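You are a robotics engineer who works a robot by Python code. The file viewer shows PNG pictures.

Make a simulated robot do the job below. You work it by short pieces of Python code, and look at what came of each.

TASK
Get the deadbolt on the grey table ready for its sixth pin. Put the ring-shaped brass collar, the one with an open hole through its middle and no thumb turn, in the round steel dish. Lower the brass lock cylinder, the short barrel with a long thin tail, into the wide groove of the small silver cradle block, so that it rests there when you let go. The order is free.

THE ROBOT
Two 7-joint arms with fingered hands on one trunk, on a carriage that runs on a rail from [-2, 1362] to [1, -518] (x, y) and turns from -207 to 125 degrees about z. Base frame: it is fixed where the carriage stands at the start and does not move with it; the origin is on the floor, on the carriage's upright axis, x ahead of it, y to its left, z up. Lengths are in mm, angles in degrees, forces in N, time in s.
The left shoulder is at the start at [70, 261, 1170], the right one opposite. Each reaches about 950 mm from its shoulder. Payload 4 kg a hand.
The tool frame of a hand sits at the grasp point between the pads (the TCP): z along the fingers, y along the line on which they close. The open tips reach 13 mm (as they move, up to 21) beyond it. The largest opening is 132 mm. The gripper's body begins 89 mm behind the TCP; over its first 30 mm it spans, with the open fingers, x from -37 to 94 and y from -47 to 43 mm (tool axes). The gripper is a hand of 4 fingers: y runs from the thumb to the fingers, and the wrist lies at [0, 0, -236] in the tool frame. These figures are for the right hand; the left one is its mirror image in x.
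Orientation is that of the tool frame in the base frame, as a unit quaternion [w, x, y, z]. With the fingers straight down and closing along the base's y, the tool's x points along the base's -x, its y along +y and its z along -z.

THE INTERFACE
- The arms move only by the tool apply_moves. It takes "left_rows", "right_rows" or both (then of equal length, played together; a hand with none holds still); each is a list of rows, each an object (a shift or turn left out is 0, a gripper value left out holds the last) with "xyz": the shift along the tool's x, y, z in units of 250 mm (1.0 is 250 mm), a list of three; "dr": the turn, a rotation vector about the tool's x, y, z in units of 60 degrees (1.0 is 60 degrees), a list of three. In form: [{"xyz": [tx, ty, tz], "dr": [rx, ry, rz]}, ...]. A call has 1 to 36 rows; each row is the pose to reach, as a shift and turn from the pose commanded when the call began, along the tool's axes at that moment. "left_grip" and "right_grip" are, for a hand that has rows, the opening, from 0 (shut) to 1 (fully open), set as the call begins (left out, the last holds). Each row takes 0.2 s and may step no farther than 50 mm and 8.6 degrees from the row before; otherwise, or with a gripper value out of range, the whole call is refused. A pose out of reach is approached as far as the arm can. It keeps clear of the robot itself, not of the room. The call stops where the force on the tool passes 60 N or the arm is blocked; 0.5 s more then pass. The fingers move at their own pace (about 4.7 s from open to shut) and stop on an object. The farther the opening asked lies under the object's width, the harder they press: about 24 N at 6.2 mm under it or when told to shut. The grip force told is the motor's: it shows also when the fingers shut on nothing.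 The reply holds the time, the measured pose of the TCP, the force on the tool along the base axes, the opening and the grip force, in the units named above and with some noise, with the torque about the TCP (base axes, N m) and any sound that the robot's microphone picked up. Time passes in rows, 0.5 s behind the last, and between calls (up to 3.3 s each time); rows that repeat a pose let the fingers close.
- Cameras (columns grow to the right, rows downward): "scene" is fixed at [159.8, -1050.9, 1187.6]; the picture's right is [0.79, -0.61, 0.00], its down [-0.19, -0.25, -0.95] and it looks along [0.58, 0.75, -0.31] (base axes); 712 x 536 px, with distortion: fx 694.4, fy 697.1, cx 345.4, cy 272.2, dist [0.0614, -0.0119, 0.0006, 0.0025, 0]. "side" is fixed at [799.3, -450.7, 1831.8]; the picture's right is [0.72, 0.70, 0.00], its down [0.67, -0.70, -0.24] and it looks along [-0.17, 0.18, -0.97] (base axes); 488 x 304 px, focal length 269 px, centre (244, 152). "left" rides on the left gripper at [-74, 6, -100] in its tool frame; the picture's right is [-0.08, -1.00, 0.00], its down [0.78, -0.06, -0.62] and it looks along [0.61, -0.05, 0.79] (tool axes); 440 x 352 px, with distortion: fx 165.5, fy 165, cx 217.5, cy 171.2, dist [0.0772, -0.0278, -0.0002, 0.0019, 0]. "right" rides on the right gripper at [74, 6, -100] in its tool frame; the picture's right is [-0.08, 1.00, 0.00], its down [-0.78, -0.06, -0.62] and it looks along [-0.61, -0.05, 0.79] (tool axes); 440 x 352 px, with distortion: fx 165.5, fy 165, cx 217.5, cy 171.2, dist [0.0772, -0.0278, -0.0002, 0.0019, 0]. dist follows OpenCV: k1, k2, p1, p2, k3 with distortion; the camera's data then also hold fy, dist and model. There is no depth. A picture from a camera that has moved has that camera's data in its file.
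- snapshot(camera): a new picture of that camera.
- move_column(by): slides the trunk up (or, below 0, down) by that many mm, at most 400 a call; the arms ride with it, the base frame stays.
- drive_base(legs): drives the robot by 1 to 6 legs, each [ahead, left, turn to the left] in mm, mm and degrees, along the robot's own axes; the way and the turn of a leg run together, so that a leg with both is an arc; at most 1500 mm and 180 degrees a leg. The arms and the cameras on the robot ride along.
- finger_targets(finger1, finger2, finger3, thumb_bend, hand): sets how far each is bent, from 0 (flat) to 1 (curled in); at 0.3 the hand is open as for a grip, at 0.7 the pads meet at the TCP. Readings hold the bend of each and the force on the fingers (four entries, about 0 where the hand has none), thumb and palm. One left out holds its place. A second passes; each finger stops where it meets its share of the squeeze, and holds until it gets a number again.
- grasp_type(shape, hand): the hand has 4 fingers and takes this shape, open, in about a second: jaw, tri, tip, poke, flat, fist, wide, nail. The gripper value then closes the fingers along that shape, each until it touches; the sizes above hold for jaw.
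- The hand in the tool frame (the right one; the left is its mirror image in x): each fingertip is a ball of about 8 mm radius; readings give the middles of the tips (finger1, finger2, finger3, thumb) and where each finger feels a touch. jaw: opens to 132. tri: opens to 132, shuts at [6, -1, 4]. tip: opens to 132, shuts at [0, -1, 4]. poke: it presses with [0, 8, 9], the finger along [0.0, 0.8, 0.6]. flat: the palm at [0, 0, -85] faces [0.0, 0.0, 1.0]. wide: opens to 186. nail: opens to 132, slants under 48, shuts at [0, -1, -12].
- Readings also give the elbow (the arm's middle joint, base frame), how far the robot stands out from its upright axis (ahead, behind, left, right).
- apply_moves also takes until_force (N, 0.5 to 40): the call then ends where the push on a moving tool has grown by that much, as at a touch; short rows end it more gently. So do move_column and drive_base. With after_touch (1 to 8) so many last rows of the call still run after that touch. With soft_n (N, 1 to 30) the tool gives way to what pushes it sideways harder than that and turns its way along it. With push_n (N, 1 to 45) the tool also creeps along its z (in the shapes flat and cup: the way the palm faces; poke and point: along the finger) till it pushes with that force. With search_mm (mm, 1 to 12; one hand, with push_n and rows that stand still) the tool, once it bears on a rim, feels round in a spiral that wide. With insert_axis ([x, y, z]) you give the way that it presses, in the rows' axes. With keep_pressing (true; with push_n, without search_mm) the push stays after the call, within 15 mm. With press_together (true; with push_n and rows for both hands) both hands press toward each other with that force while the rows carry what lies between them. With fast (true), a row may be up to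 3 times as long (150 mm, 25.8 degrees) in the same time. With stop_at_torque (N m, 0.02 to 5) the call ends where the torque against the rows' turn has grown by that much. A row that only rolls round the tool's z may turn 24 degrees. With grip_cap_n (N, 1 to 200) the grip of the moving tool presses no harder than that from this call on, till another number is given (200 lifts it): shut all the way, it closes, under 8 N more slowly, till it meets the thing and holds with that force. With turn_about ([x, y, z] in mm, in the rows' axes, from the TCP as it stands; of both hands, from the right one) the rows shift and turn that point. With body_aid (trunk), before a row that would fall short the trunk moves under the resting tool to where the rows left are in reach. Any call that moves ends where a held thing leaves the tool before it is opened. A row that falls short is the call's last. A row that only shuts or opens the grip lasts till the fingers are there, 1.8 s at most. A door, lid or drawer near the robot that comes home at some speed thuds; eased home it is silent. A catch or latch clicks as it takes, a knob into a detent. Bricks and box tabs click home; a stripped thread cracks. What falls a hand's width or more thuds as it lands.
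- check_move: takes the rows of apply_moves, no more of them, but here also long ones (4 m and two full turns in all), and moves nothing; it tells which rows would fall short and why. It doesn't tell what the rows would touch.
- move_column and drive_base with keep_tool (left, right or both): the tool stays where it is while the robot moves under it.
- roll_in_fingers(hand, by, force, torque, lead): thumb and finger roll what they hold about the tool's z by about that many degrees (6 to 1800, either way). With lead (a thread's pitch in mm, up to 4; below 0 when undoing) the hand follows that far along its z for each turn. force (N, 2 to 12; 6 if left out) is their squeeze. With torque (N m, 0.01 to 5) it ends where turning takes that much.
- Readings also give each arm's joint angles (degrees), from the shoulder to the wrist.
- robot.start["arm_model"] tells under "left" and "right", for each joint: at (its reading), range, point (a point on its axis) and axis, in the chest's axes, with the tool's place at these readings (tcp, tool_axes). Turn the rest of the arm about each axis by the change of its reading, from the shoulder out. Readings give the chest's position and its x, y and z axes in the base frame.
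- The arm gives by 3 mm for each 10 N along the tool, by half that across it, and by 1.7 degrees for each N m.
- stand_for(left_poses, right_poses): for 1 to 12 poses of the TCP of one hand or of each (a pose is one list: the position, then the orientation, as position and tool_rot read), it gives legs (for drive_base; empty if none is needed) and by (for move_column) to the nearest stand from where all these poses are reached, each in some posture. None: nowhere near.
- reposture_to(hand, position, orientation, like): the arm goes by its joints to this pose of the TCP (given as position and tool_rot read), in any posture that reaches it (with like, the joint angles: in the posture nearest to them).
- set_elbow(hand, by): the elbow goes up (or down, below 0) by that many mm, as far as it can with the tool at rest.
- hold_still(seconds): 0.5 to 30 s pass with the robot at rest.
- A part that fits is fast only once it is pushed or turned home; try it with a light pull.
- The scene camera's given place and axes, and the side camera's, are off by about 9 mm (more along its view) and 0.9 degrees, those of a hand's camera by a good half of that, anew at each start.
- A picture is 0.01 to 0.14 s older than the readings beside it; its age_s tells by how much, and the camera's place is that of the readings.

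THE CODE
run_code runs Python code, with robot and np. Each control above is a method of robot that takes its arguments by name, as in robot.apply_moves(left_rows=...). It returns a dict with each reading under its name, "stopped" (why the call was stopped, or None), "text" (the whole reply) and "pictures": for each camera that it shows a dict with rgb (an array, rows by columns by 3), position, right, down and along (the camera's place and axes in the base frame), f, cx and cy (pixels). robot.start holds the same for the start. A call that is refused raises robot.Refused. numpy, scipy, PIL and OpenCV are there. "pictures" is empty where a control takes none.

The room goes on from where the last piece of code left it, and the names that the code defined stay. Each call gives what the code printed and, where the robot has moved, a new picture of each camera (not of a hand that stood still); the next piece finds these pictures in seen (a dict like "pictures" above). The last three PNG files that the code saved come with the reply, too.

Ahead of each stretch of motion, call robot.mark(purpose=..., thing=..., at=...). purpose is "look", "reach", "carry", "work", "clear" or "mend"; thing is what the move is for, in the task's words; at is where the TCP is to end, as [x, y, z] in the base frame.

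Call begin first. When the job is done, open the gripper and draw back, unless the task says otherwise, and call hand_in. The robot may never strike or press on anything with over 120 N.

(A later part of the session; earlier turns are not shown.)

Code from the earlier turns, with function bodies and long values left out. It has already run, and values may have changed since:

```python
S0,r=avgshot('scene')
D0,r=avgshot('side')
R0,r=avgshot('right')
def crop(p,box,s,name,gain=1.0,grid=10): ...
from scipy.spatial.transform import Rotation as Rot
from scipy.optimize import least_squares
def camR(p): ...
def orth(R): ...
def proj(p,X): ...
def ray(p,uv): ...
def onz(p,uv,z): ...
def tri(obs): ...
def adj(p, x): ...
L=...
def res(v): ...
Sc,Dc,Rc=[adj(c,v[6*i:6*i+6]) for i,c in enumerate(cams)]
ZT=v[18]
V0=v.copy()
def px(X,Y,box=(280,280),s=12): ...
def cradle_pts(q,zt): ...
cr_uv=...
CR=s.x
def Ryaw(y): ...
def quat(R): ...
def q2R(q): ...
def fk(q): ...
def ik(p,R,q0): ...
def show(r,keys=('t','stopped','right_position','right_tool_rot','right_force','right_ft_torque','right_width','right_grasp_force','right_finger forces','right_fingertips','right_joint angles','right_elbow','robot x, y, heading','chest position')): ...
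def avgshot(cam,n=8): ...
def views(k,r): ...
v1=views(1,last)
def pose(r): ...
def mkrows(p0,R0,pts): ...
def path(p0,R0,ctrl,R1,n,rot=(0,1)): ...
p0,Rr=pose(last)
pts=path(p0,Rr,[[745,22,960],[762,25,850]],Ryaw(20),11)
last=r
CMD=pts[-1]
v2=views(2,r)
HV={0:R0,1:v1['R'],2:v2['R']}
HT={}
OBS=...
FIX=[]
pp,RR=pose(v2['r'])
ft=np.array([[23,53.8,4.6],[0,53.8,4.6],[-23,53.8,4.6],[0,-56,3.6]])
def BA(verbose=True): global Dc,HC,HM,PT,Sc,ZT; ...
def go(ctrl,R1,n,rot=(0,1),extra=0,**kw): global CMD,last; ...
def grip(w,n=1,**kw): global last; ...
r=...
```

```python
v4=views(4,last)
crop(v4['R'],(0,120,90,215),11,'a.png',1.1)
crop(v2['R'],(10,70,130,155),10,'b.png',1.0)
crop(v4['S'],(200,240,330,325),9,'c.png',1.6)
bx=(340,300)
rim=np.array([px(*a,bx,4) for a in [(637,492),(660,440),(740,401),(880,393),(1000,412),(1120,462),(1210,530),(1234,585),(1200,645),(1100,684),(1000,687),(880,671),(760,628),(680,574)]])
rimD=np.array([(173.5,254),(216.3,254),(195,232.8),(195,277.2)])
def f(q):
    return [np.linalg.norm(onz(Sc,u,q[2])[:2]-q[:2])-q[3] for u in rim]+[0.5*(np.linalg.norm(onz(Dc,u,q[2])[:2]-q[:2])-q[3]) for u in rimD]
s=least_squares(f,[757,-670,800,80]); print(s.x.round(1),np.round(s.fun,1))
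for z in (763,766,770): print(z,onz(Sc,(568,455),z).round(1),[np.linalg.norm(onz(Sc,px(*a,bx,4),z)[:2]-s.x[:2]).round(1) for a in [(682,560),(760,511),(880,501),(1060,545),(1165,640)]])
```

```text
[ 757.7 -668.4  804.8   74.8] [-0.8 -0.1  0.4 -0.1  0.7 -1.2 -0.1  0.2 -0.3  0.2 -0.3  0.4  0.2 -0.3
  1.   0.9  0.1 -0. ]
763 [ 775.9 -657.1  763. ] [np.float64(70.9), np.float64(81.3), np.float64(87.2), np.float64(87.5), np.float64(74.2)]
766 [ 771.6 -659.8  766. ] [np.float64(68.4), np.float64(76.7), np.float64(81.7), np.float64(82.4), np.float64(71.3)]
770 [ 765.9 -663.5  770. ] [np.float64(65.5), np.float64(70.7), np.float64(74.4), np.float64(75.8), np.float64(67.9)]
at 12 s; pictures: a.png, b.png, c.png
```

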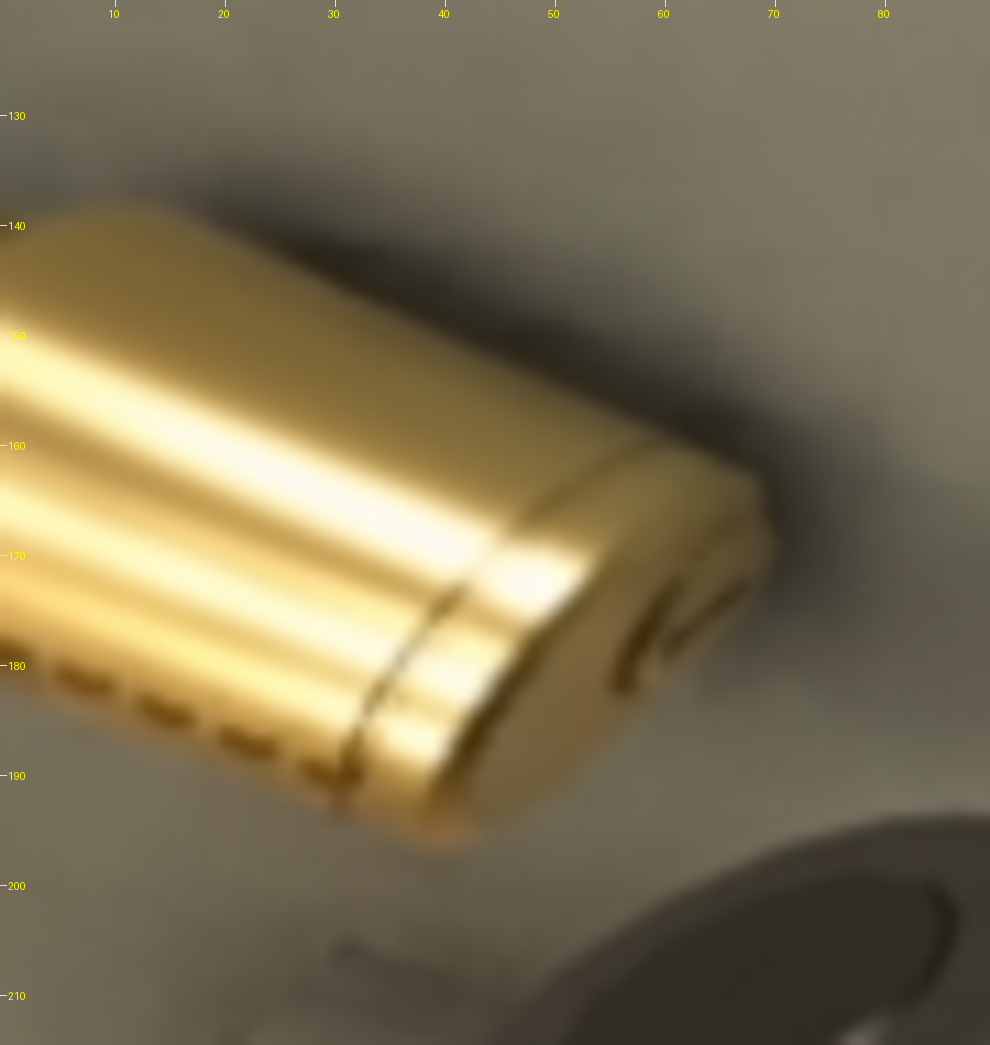

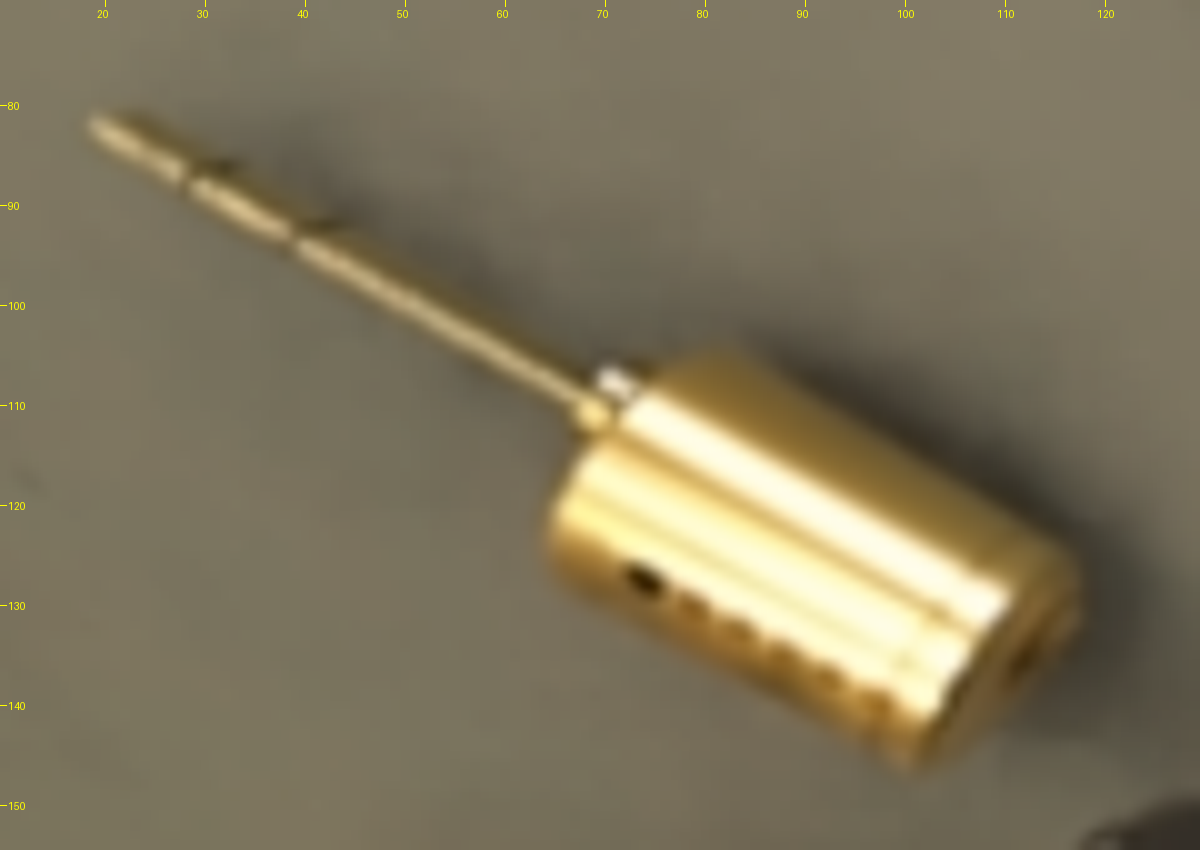

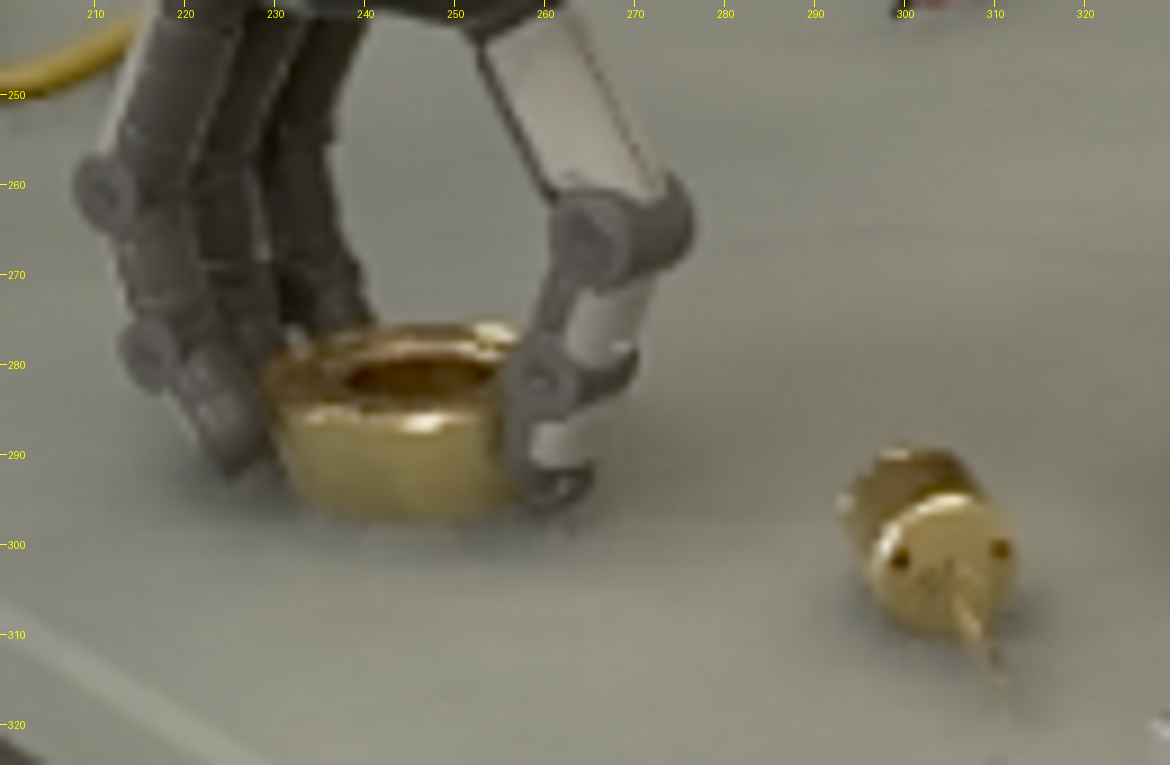

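```python
ctrl=[[760,30,930],[750,-20,870],[752,-640,880],[757,-670,910],[757,-670,830]]
pts=path(np.array(CMD[0]),CMD[1],ctrl,Ryaw(-20),26)
print(np.array([p for p,_ in pts]).round().tolist(), max(np.linalg.norm(np.diff([p for p,_ in pts],axis=0),axis=1)))
robot.mark(purpose='carry',thing='brass collar',at=[757,-670,791])
r=go(ctrl,Ryaw(-20),26,rot=(0.08,0.95))
v5=views(5,r)
crop(v5['R'],(60,0,380,260),4,'a.png',1.2,20)
crop(v5['S'],(460,280,690,500),5,'b.png',1.5,20)
```

```text
[[760.0, 28.0, 790.0], [760.0, 27.0, 805.0], [760.0, 24.0, 824.0], [759.0, 14.0, 845.0], [758.0, -8.0, 861.0], [757.0, -36.0, 870.0], [756.0, -69.0, 876.0], [756.0, -104.0, 880.0], [755.0, -142.0, 882.0], [755.0, -181.0, 883.0], [754.0, -222.0, 884.0], [754.0, -263.0, 884.0], [754.0, -304.0, 885.0], [754.0, -346.0, 885.0], [754.0, -387.0, 885.0], [754.0, -428.0, 885.0], [754.0, -467.0, 884.0], [754.0, -504.0, 884.0], [754.0, -540.0, 883.0], [755.0, -573.0, 881.0], [755.0, -603.0, 879.0], [756.0, -630.0, 875.0], [756.0, -652.0, 868.0], [757.0, -666.0, 855.0], [757.0, -670.0, 840.0], [757.0, -670.0, 830.0]] 41.612108012345466
t : 18.1
stopped : None
right_position : [758.7, -669.7, 828.2]
right_tool_rot : [0.0, 0.17, 0.985, -0.001]
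right_force : [-0.1, -0.5, -1.4]
right_ft_torque : [0.02, 0.0, 0.01]
right_width : 51.6
right_grasp_force : 6.4
right_finger forces : [0.1, 4.0, 1.7, 0.0, 5.4, 0.0]
right_fingertips : [[22.5, 28.4, 4.1], [-0.4, 34.7, 6.9], [-23.0, 30.5, 5.3], [0.0, -38.5, 3.1]]
at 18 s; pictures: scene, right, side, a.png, b.png
```

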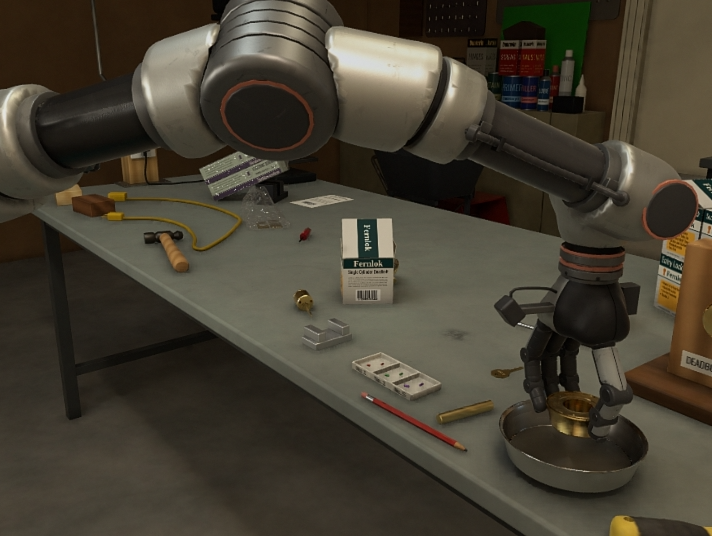

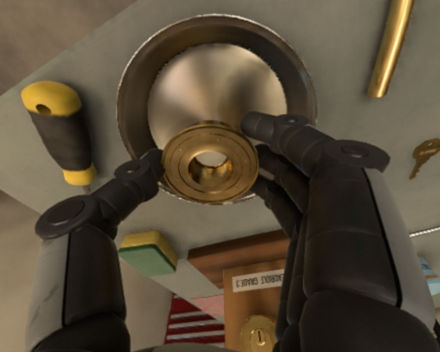

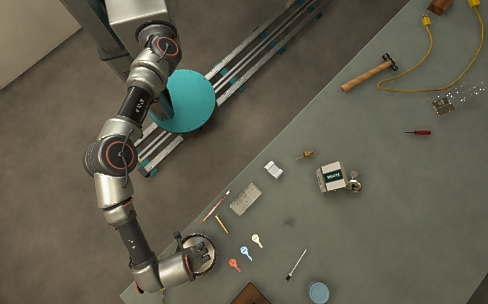

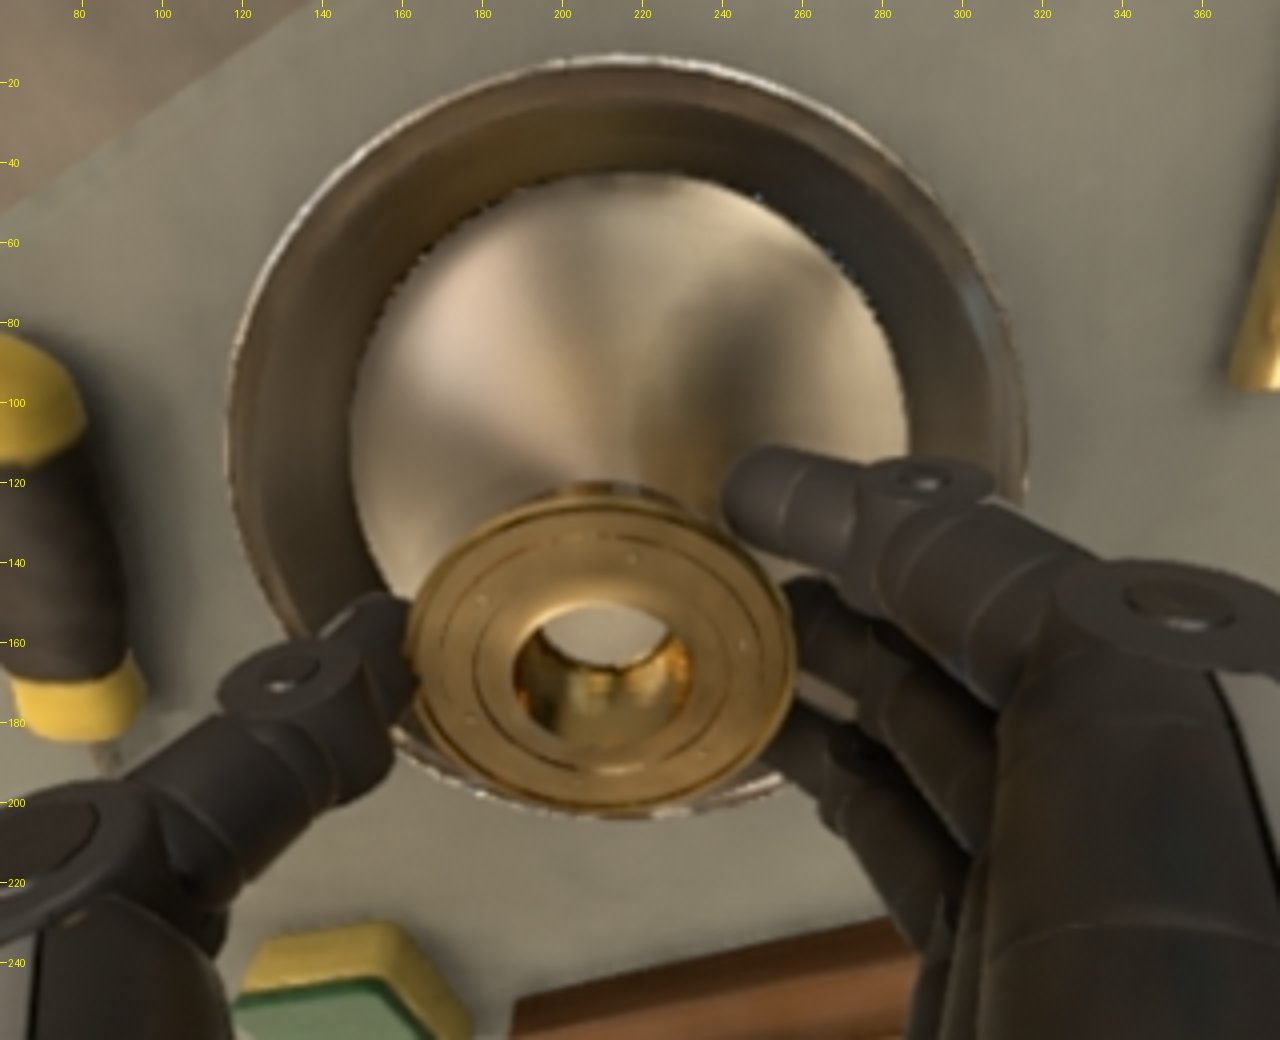

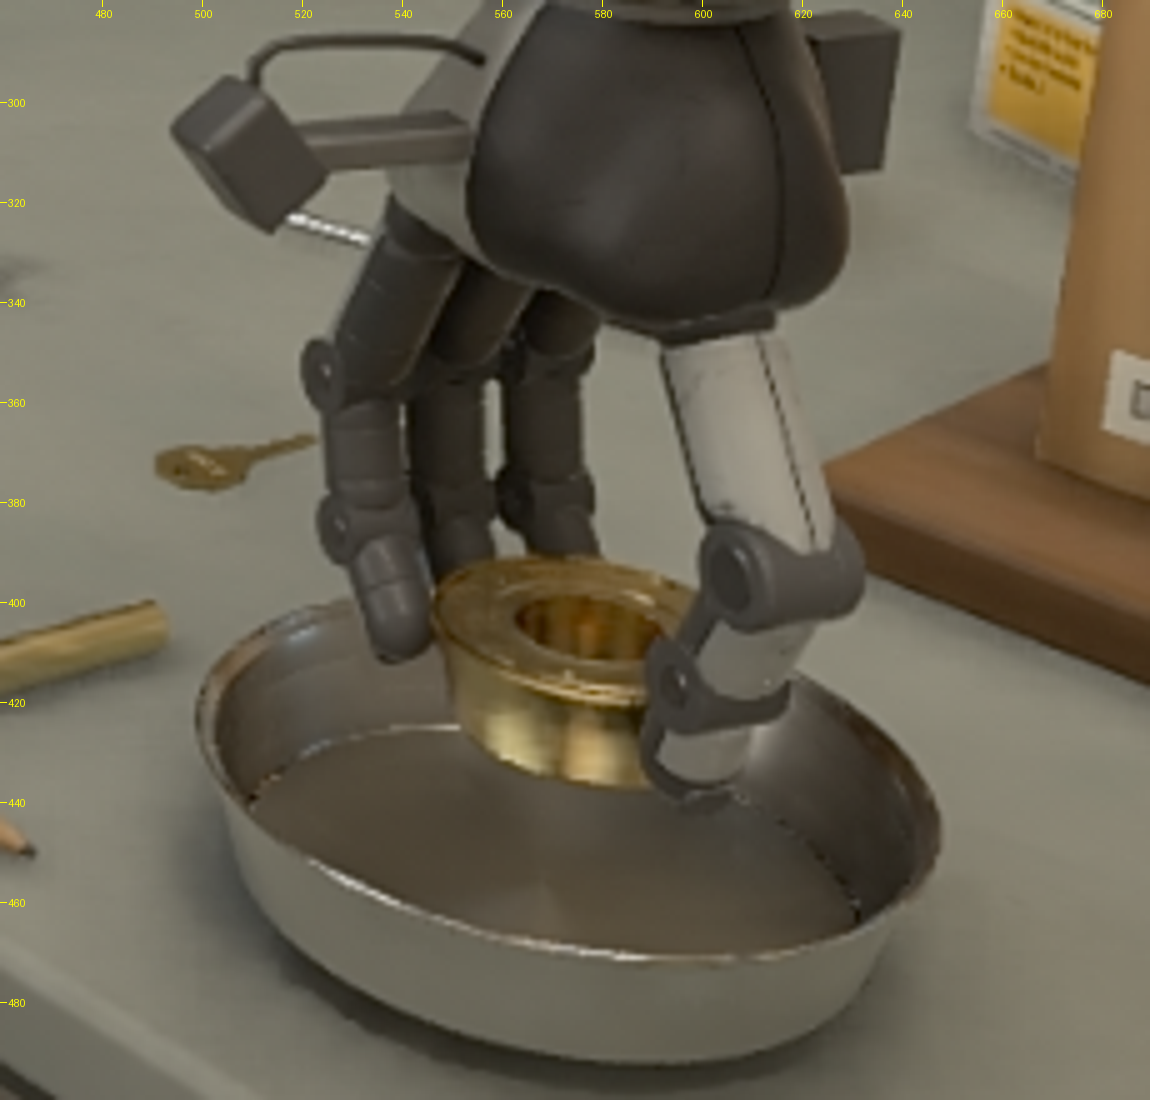

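```python
h5=adj(v5['R'],HM)
rim5=[px(*a,(60,0),4) for a in [(226,430),(260,250),(400,115),(620,54),(830,110),(980,260),(1028,440),(280,620),(480,795),(760,795)]]
fl5=[px(*a,(60,0),4) for a in [(350,440),(400,280),(620,172),(830,255),(908,430),(385,585)]]
flS=[px(*a,bx,4) for a in [(682,560),(760,511),(880,501),(1060,545),(1165,640)]]
for A,B in((rim5,rim),(fl5,flS)):
    s=least_squares(lambda q:[np.linalg.norm(onz(h5,u,q[2])[:2]-q[:2])-q[3] for u in A]+[np.linalg.norm(onz(Sc,u,q[2])[:2]-q[:2])-q[3] for u in B],[757,-670,800,70]); print(s.x.round(1),np.abs(s.fun).max())
robot.mark(purpose='carry',thing='brass collar',at=[757,-670,791])
r=go([[757,-670,782]],Ryaw(-20),10,until_force=3)
```

```text
[ 758.2 -667.8  804.2   74.5] 2.0956681429073427
[ 759.8 -668.2  775.1   63.7] 1.6843289350552624
t : 20.8
stopped : stopped in row 10 (right hand): the force on the tool changed by as much as was asked; the commanded pose now lies on the row's line, as far along as the tool got
right_position : [757.2, -669.0, 789.3]
right_tool_rot : [0.0, 0.17, 0.985, 0.0]
right_force : [0.4, 0.0, 1.9]
right_ft_torque : [0.08, 0.0, -0.01]
right_width : 50.8
right_grasp_force : 4.1
right_finger forces : [0.1, 4.3, 1.3, 0.0, 3.7, 0.1]
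right_fingertips : [[22.5, 28.4, 4.1], [-0.1, 34.3, 5.7], [-23.0, 30.5, 5.3], [0.1, -36.8, 3.5]]
at 21 s; pictures: scene, right, side
```

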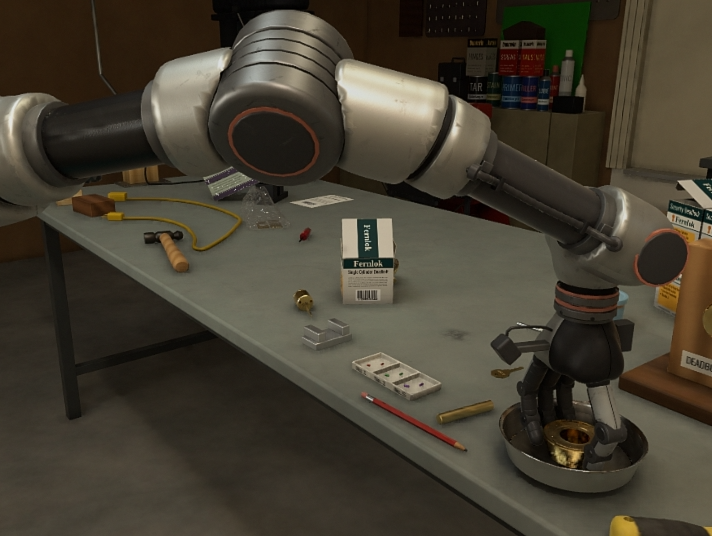

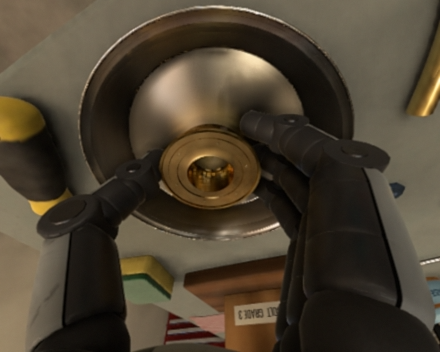

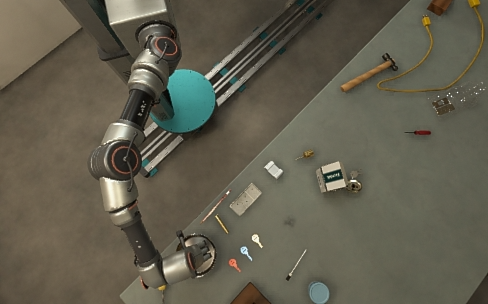

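```python
robot.mark(purpose='clear',thing='brass collar',at=[757,-669,850])
r=grip(76,1)
v6=views(6,r)
from PIL import ImageDraw
from scipy.spatial import ConvexHull
def cyl_pts(q,n=72):
    cx,cy,cz,yaw,rad,ln=q[:6]; pit=q[6] if len(q)>6 else 0
    Rm=Rot.from_euler('ZY',[yaw,-pit],degrees=True).as_matrix(); t=np.linspace(0,2*np.pi,n)
    return [np.array([cx,cy,cz])+np.stack([np.full(n,s*ln/2),rad*np.cos(t),rad*np.sin(t)],1)@Rm.T for s in (-1,1)]
def sil_res(cam,q,uv):
    h=ConvexHull(proj(cam,np.vstack(cyl_pts(q)))); return (np.array(uv)@h.equations[:,:2].T+h.equations[:,2]).max(1)
sil={'S':[px(*a,(285,282),24) for a in [(190,330),(245,240),(340,178),(490,190),(580,285),(670,420),(685,520),(640,620),(480,700),(350,660),(255,520)]],
2:[px(*a,(10,70),10) for a in [(545,545),(565,480),(660,380),(730,348),(850,420),(1000,510),(1075,560),(1082,610),(1010,705),(930,772),(800,712),(650,630)]],
4:[px(*a,(0,120),11) for a in [(10,240),(120,202),(300,265),(500,358),(740,470),(775,540),(720,630),(560,790),(450,852),(300,795),(100,710)]],
1:[px(*a,(0,10),6) for a in [(343,714),(432,674),(470,715),(508,770),(478,797),(430,808),(385,765)]]}
HC[4]=adj(v4['R'],HM)
s=least_squares(lambda q:np.concatenate([sil_res(HC[k],q,u)*(0.5 if k==4 else 1) for k,u in sil.items()]),[801,-97,777,67,14,38]); CY=s.x
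print(CY.round(1),s.fun.round(1))
for k in (2,4):
    s=least_squares(lambda q:sil_res(HC[k],[q[0],q[1],CY[2],*q[2:]],sil[k]),[801,-97,67,14,38]); print(k,s.x.round(1))
s=least_squares(lambda q:(proj(Sc,cradle_pts(q,ZT))-cr_uv).ravel(),CR); CR=s.x; print(CR.round(1).tolist())
def overlay(p,cam,box,s,polys,name,gain=1.2):
    im=crop(p,box,s,name,gain); d=ImageDraw.Draw(im)
    for pl in polys:
        u=(proj(cam,pl)-box[:2]+0.5)*s
        if len(u)==1: d.ellipse([u[0,0]-3,u[0,1]-3,u[0,0]+3,u[0,1]+3],outline=(255,0,0))
        else: d.line([tuple(a) for a in u],fill=(0,255,255))
    im.save(name)
def cyl_loc(q,l): return np.array(q[:3])+np.atleast_2d(l)@Rot.from_euler('ZY',[q[3],-(q[6] if len(q)>6 else 0)],degrees=True).as_matrix().T
tl=cyl_loc(CY,[[-CY[5]/2,0,-2],[-60,0,-2],[-60,0,-8],[-CY[5]/2,0,-8]])
overlay(v2['R'],HC[2],(10,70,130,155),9,cyl_pts(CY)+[tl],'a.png',1.0)
overlay(S0,Sc,(285,282,325,322),20,cyl_pts(CY)+[tl],'b.png',1.4)
overlay(v1['R'],HC[1],(35,90,95,150),14,cyl_pts(CY)+[tl],'c.png',1.0)
```

```text
t: 23.2
right_position: [758.8, -670.1, 786.4]
right_tool_rot: [0.0, 0.17, 0.985, 0.001]
right_force: [-0.2, 1.3, 2.0]
right_mean force: [-0.32, -0.19, 1.6]
right_ft_torque: [0.13, 0.02, 0.03]
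right_width: 76.5
right_grasp_force: 0.2
right_shape: jaw
right_bend: [0.47, 0.47, 0.47, 0.47]
right_finger forces: [0.5, 1.2, 0.0, 0.0, 0.1, 0.0]
right_fingertips: [[23.0, 47.0, 4.6], [1.0, 46.8, 5.5], [-23.7, 46.1, 5.9], [-0.1, -46.8, 3.5]]
right_touch: [[22.3, 47.9, 13.8], [-0.6, 47.6, 14.1], -, -]
right_joint angles: [58.9, 123.6, -115.4, 54.8, -41.2, 63.2, 84.4]
right_elbow: [465.1, -581.5, 1152.1]
right joints allow a turn about the tool's z of: [130.0, -260.0]
trunk travel left (down, up): [-547.0, 393.0]
robot x, y, heading: [-1.0, -207.8, 60.3]
stands out: [1607.0, 510.0, 989.0, 937.0]
chest position: [-0.0, -208.3, 1069.9]
chest axes: [[0.4949, 0.869, 0.0], [-0.869, 0.4949, -0.0003], [-0.0002, 0.0001, 1.0]]
[801.5 -96.  778.2  66.6  12.8  43.5] [ 0.7  0.2  0.3  0.8  1.3  1.6  0.9  0.  -0.5  0.1  0.7 -1.  -7.7 -5.5
  0.8  0.9  0.9  0.5  0.5 -0.5  0.9  1.8  1.6 -2.9  0.8  1.6  1.6  1.5
  0.4  0.  -0.5  0.6  0.7  0.6  0.7 -0.5  0.4 -0.1 -0.3 -0.2  0.7]
2 [-7.04170e+03 -3.02454e+04  7.54000e+01  1.54000e+01  6.23458e+04]
4 [802.2 -90.6  65.3  14.1  32.8]
[750.1, -236.8, 0.4, 34.7, 19.1, 10.2, 16.7, 29.4, 19.0, 25.0]
at 23 s; pictures: scene, right, side, a.png, b.png, c.png
```

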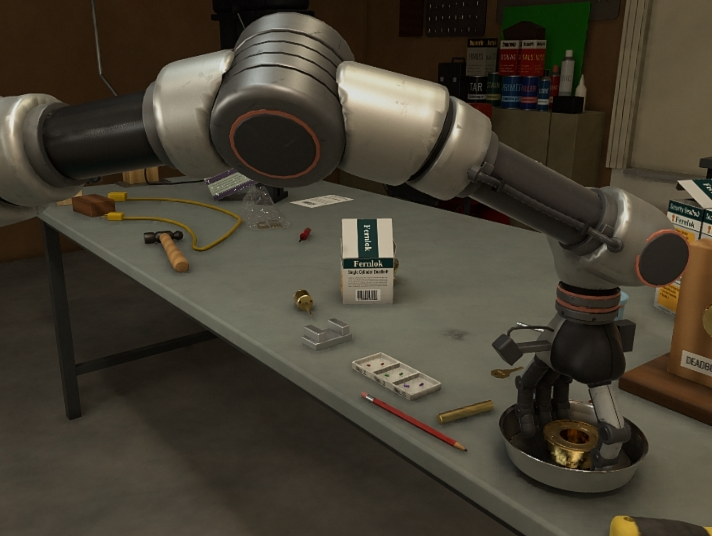

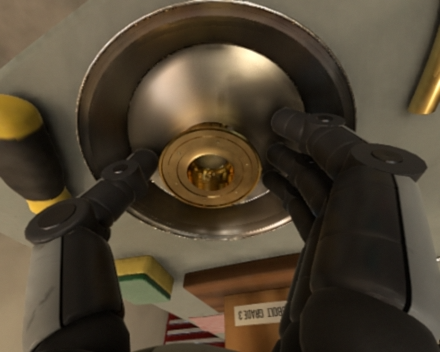

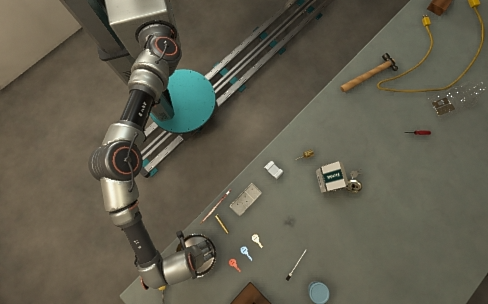

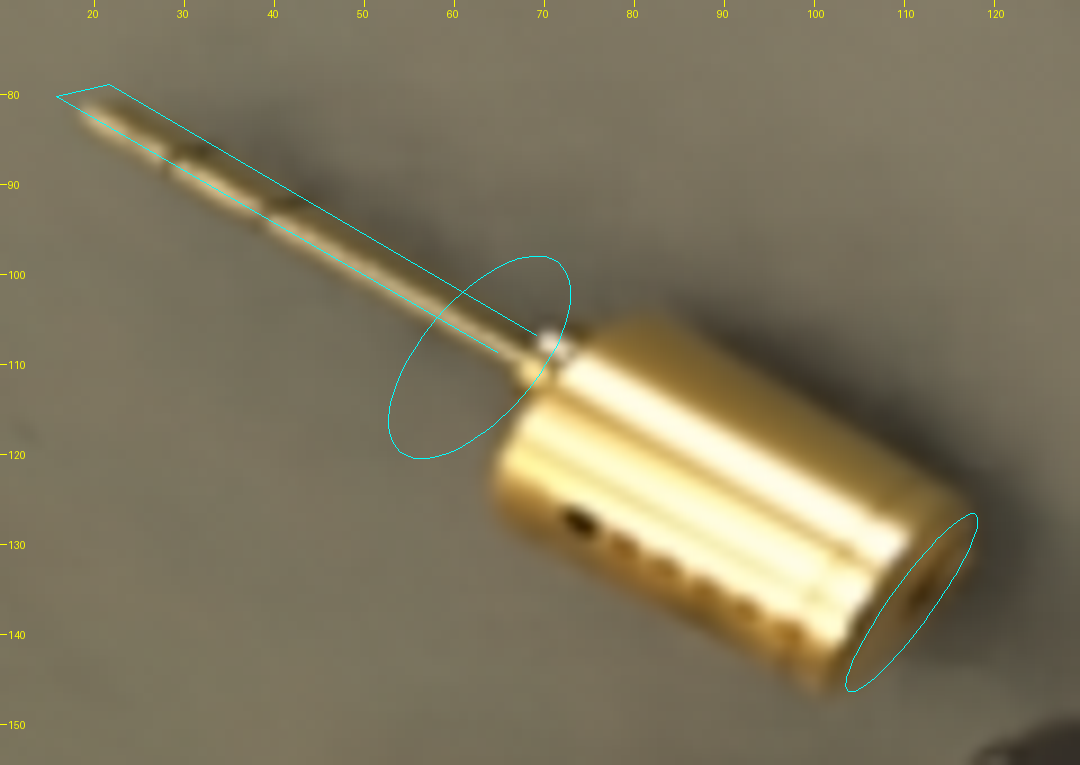

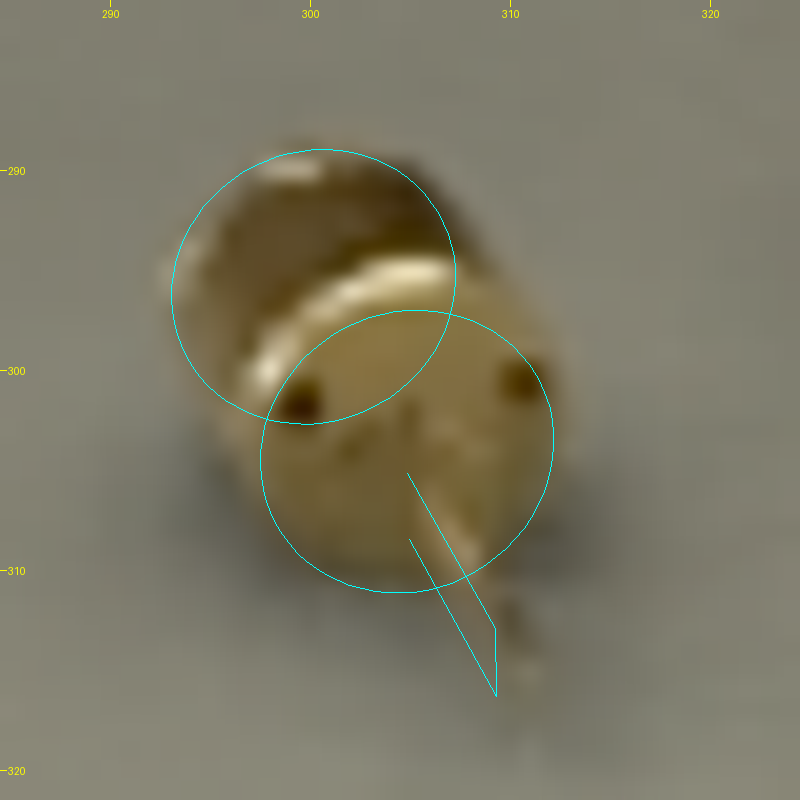

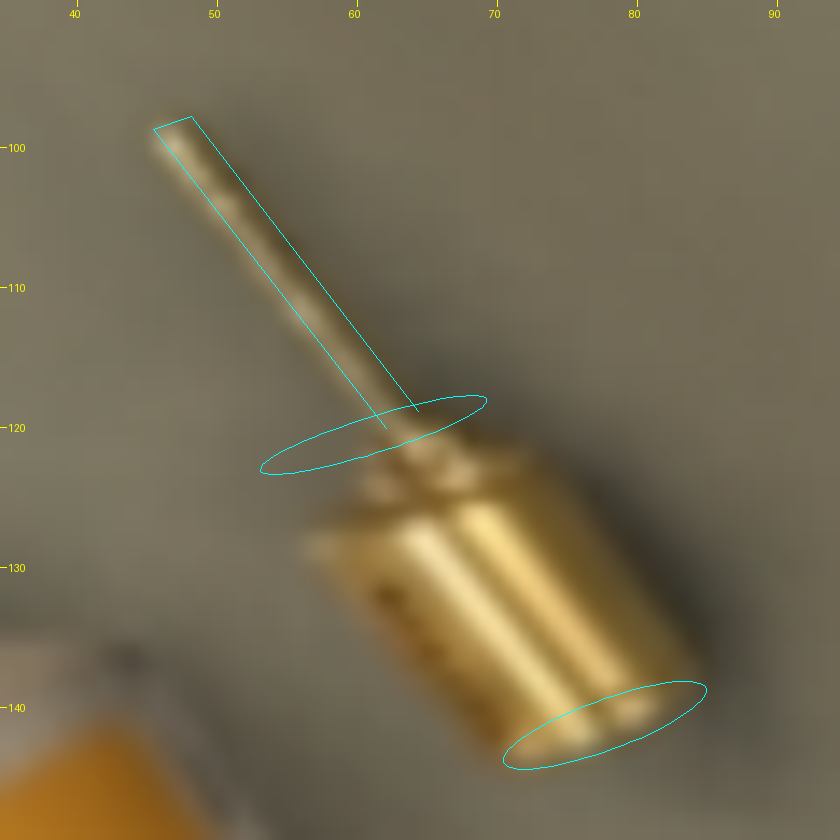

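```python
s=least_squares(lambda q:np.concatenate([sil_res(HC[k],q,u)*(0.5 if k==4 else 1) for k,u in sil.items()]),[803,-91,777.5,66,14,32],loss='soft_l1',x_scale=1.0,bounds=([795,-97,770,60,12,28],[810,-85,785,72,16,37])); CY=s.x
print(CY.round(1),s.fun.round(1))
for k in (1,2,4):
    s=least_squares(lambda q:sil_res(HC[k],[q[0],q[1],CY[2],*q[2:]],sil[k]),[803,-91,66,14,32],bounds=([795,-97,55,12,28],[810,-85,78,16,37])); print(k,s.x.round(1))
t=np.linspace(0,2*np.pi,30)
tl=cyl_loc(CY,[[-CY[5]/2,0,-2],[-64,0,-2],[-64,0,-8],[-CY[5]/2,0,-8]])
cap=cyl_loc(CY,np.stack([np.full(30,-CY[5]/2-5),6.5*np.cos(t),-5+6.5*np.sin(t)],1))
top=cyl_loc(CY,[[-16,0,CY[4]],[16,0,CY[4]]])
overlay(v2['R'],HC[2],(10,70,130,155),9,cyl_pts(CY)+[tl,cap,top],'a.png',1.0)
overlay(S0,Sc,(285,282,325,322),20,cyl_pts(CY)+[tl,cap],'b.png',1.4)
overlay(v1['R'],HC[1],(35,90,95,150),14,cyl_pts(CY)+[tl,cap,top],'c.png',1.0)
```

```text
[804.4 -92.6 776.9  66.5  14.3  33.6] [ 0.9  0.5  0.5  0.3  0.2  0.5  0.4  0.2 -0.1 -0.   0.2  0.   0.2 -0.6
 -0.2 -0.3 -0.2 -0.5  0.5 -0.4 -0.5  0.2  0.   0.1  0.3  0.5  0.5  0.4
  0.  -0.1 -0.5 -0.2 -0.2 -0.5 -0.2  0.1 -0.4 -0.9  0.1 -0.2 -0.1]
1 [804.9 -93.1  64.2  13.8  34.3]
2 [804.6 -92.6  65.9  14.1  33.8]
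4 [803.6 -92.   65.3  14.3  33.3]
at 23 s; pictures: a.png, b.png, c.png
```

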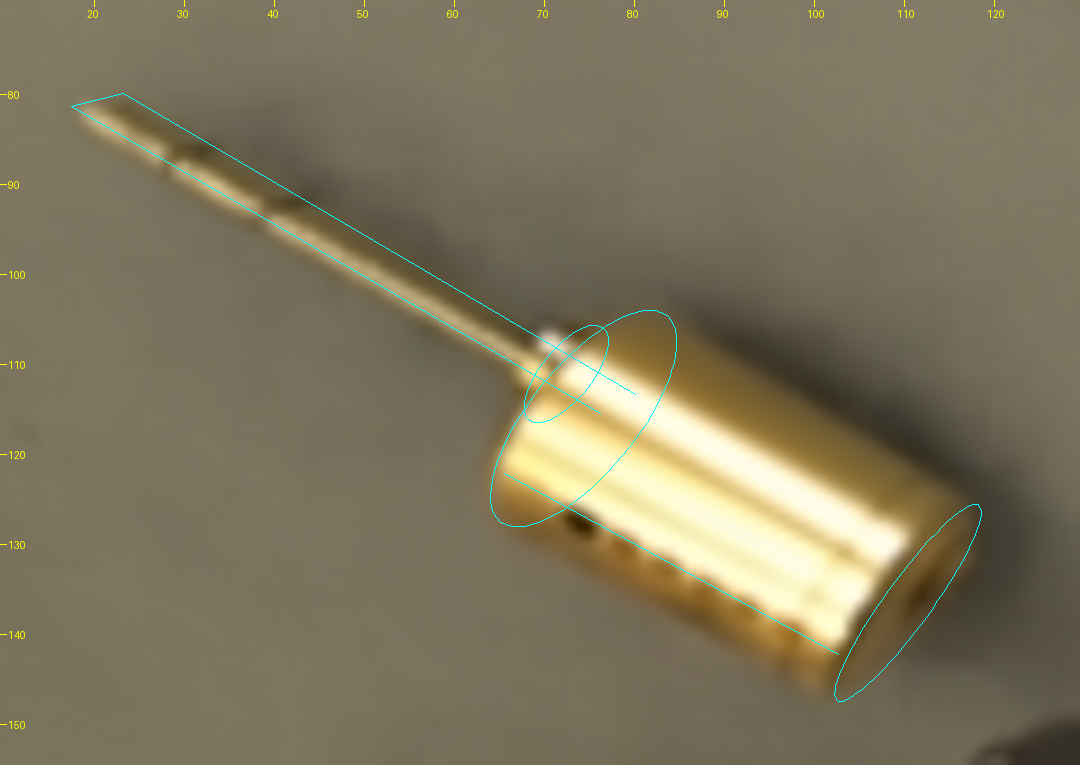

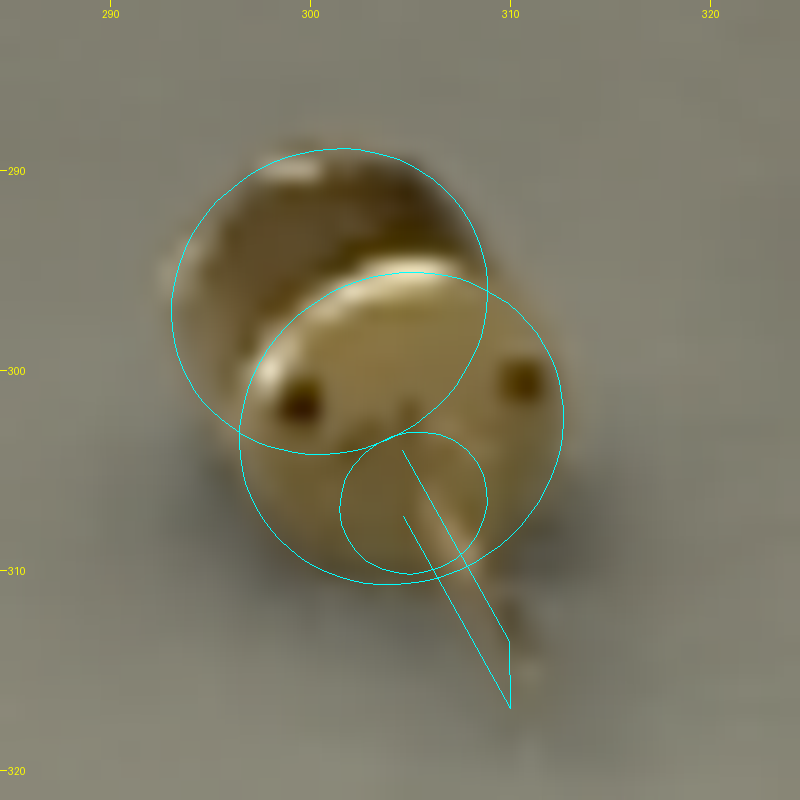

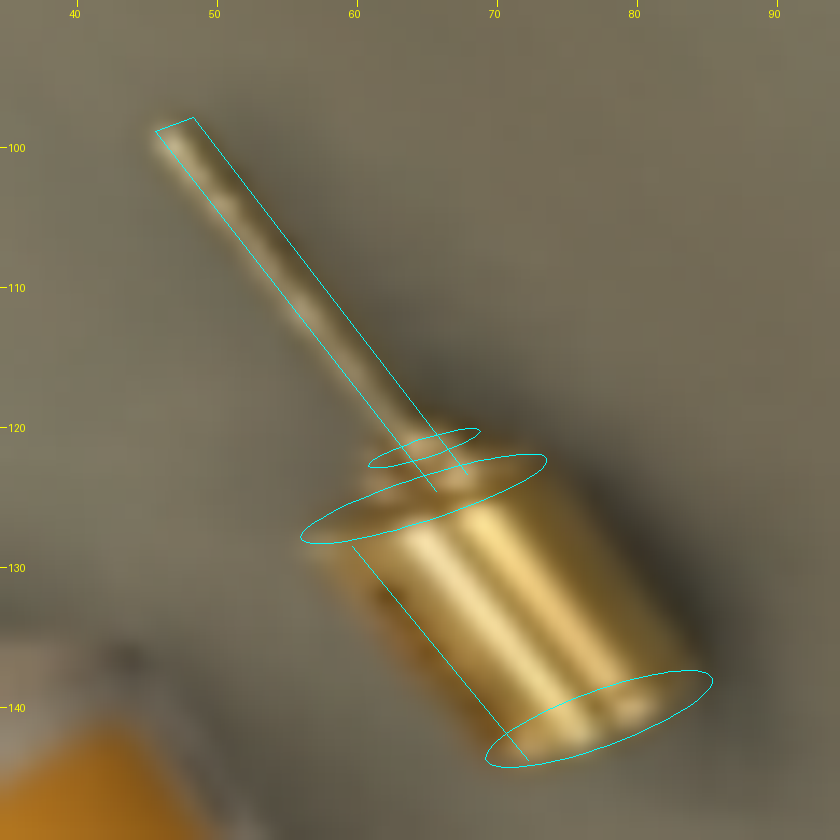

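```python
CMD=(np.array([757.5,-669.7,787.5]),Ryaw(-20))
robot.mark(purpose='clear',thing='brass collar',at=[765,-250,860])
ctrl=[[757.5,-670,880],[757.5,-670,880],[760,-560,870],[765,-250,860]]
pts=path(CMD[0],CMD[1],ctrl,Ryaw(-22),17); print(np.array([p for p,_ in pts]).round().tolist())
r=go(ctrl,Ryaw(-22),17,rot=(0.2,1))
if not r['stopped']:
    robot.mark(purpose='reach',thing='brass lock cylinder',at=[804.5,-92,790])
    r=robot.grasp_type(shape='tip',hand='right'); last=r; show(r)
v7=views(7,r)
crop(v7['R'],(170,70,270,170),10,'a.png',1.0)
```

```text
[[758.0, -670.0, 798.0], [758.0, -670.0, 816.0], [758.0, -667.0, 839.0], [758.0, -652.0, 861.0], [758.0, -622.0, 870.0], [759.0, -587.0, 872.0], [760.0, -550.0, 871.0], [761.0, -511.0, 870.0], [761.0, -472.0, 868.0], [762.0, -433.0, 867.0], [763.0, -396.0, 865.0], [763.0, -361.0, 864.0], [764.0, -329.0, 863.0], [764.0, -301.0, 862.0], [765.0, -278.0, 861.0], [765.0, -261.0, 860.0], [765.0, -250.0, 860.0]]
t : 27.3
stopped : None
right_position : [765.8, -247.6, 860.9]
right_tool_rot : [-0.001, 0.189, 0.982, -0.002]
right_force : [0.7, 0.0, 0.8]
right_ft_torque : [0.0, 0.02, 0.0]
right_width : 76.0
right_grasp_force : 0.2
right_finger forces : [0.0, 0.0, 0.1, 0.0, 0.0, 0.0]
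right_fingertips : [[23.4, 45.9, 5.8], [1.0, 46.8, 5.5], [-23.7, 46.1, 5.9], [-0.1, -46.8, 3.5]]
t : 28.2
stopped : None
right_position : [765.8, -247.7, 861.0]
right_tool_rot : [-0.001, 0.189, 0.982, -0.002]
right_force : [-0.3, 0.1, 0.4]
right_ft_torque : [0.0, -0.03, -0.01]
right_width : 129.9
right_grasp_force : 0.1
right_finger forces : [0.0, 0.0, 0.1, 0.0, 0.0, 0.1]
right_fingertips : [[23.1, 98.3, -8.0], [0.3, 73.0, 5.2], [-23.9, 98.6, -8.8], [0.2, -71.6, 4.4]]
right_joint angles : [7.6, 122.6, -46.9, 90.4, -51.6, 58.8, 145.1]
right_elbow : [541.2, -439.0, 1252.0]
robot x, y, heading : [-1.0, -207.8, 60.3]
chest position : [0.2, -208.5, 1070.1]
at 28 s; pictures: scene, right, side, a.png
```

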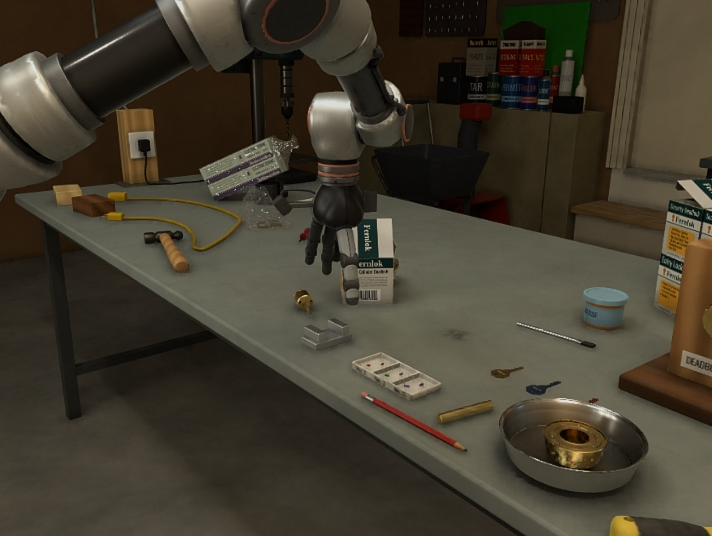

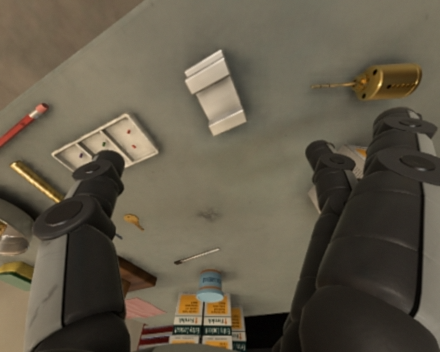

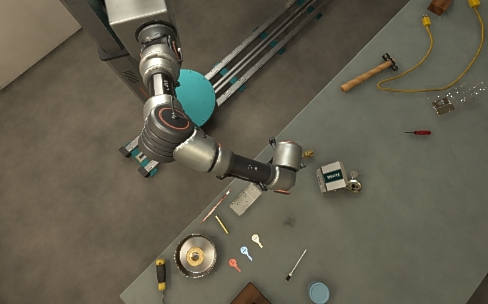

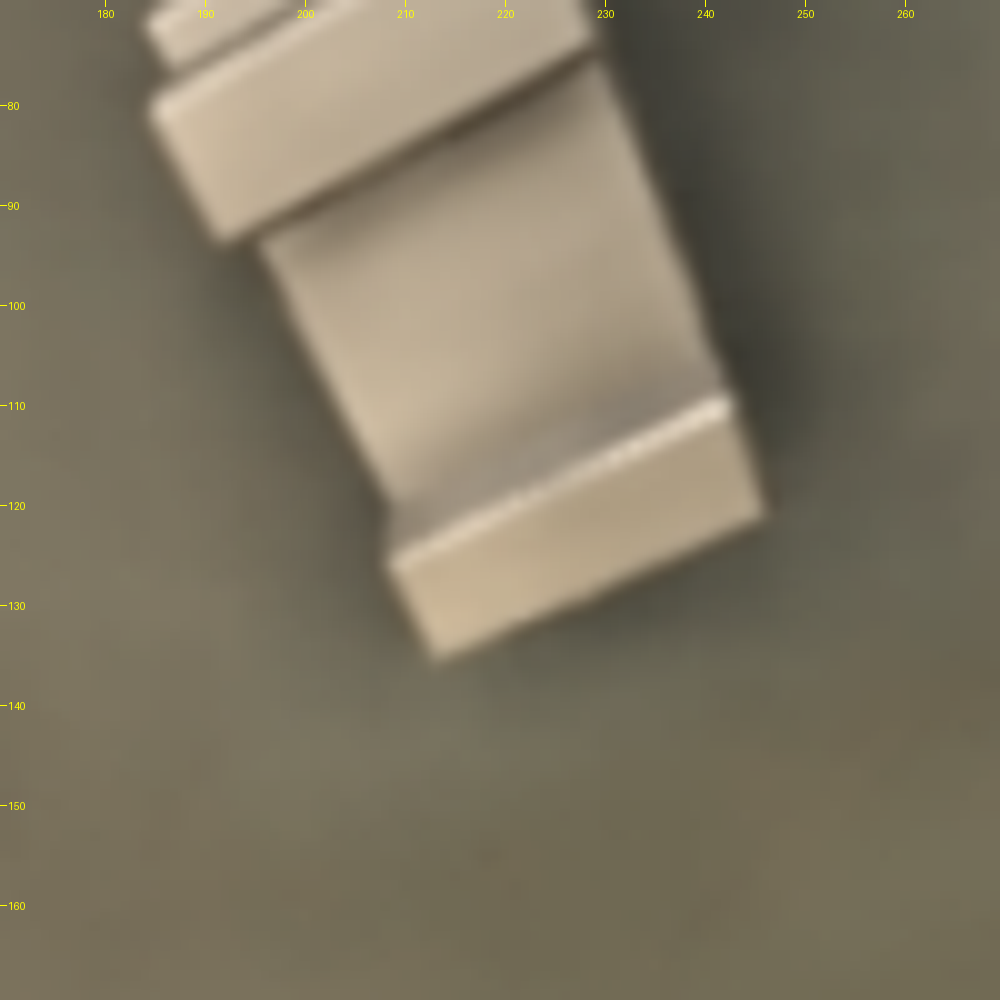

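```python
HC[7]=adj(v7['R'],HM)
c=cradle_pts(CR,ZT)
overlay(v7['R'],HC[7],(170,40,270,145),10,[c[[5,6,7,8,5]],c[[9,10,11,12,9]],c[[0,1,2]]],'a.png',1.0)
overlay(v7['R'],HC[7],(300,50,435,115),10,cyl_pts(CY)+[tl,cap,top],'b.png',1.3)
crop(v7['R'],(0,90,260,290),5,'c.png',1.2)
```

```text
at 28 s; pictures: a.png, b.png, c.png
```

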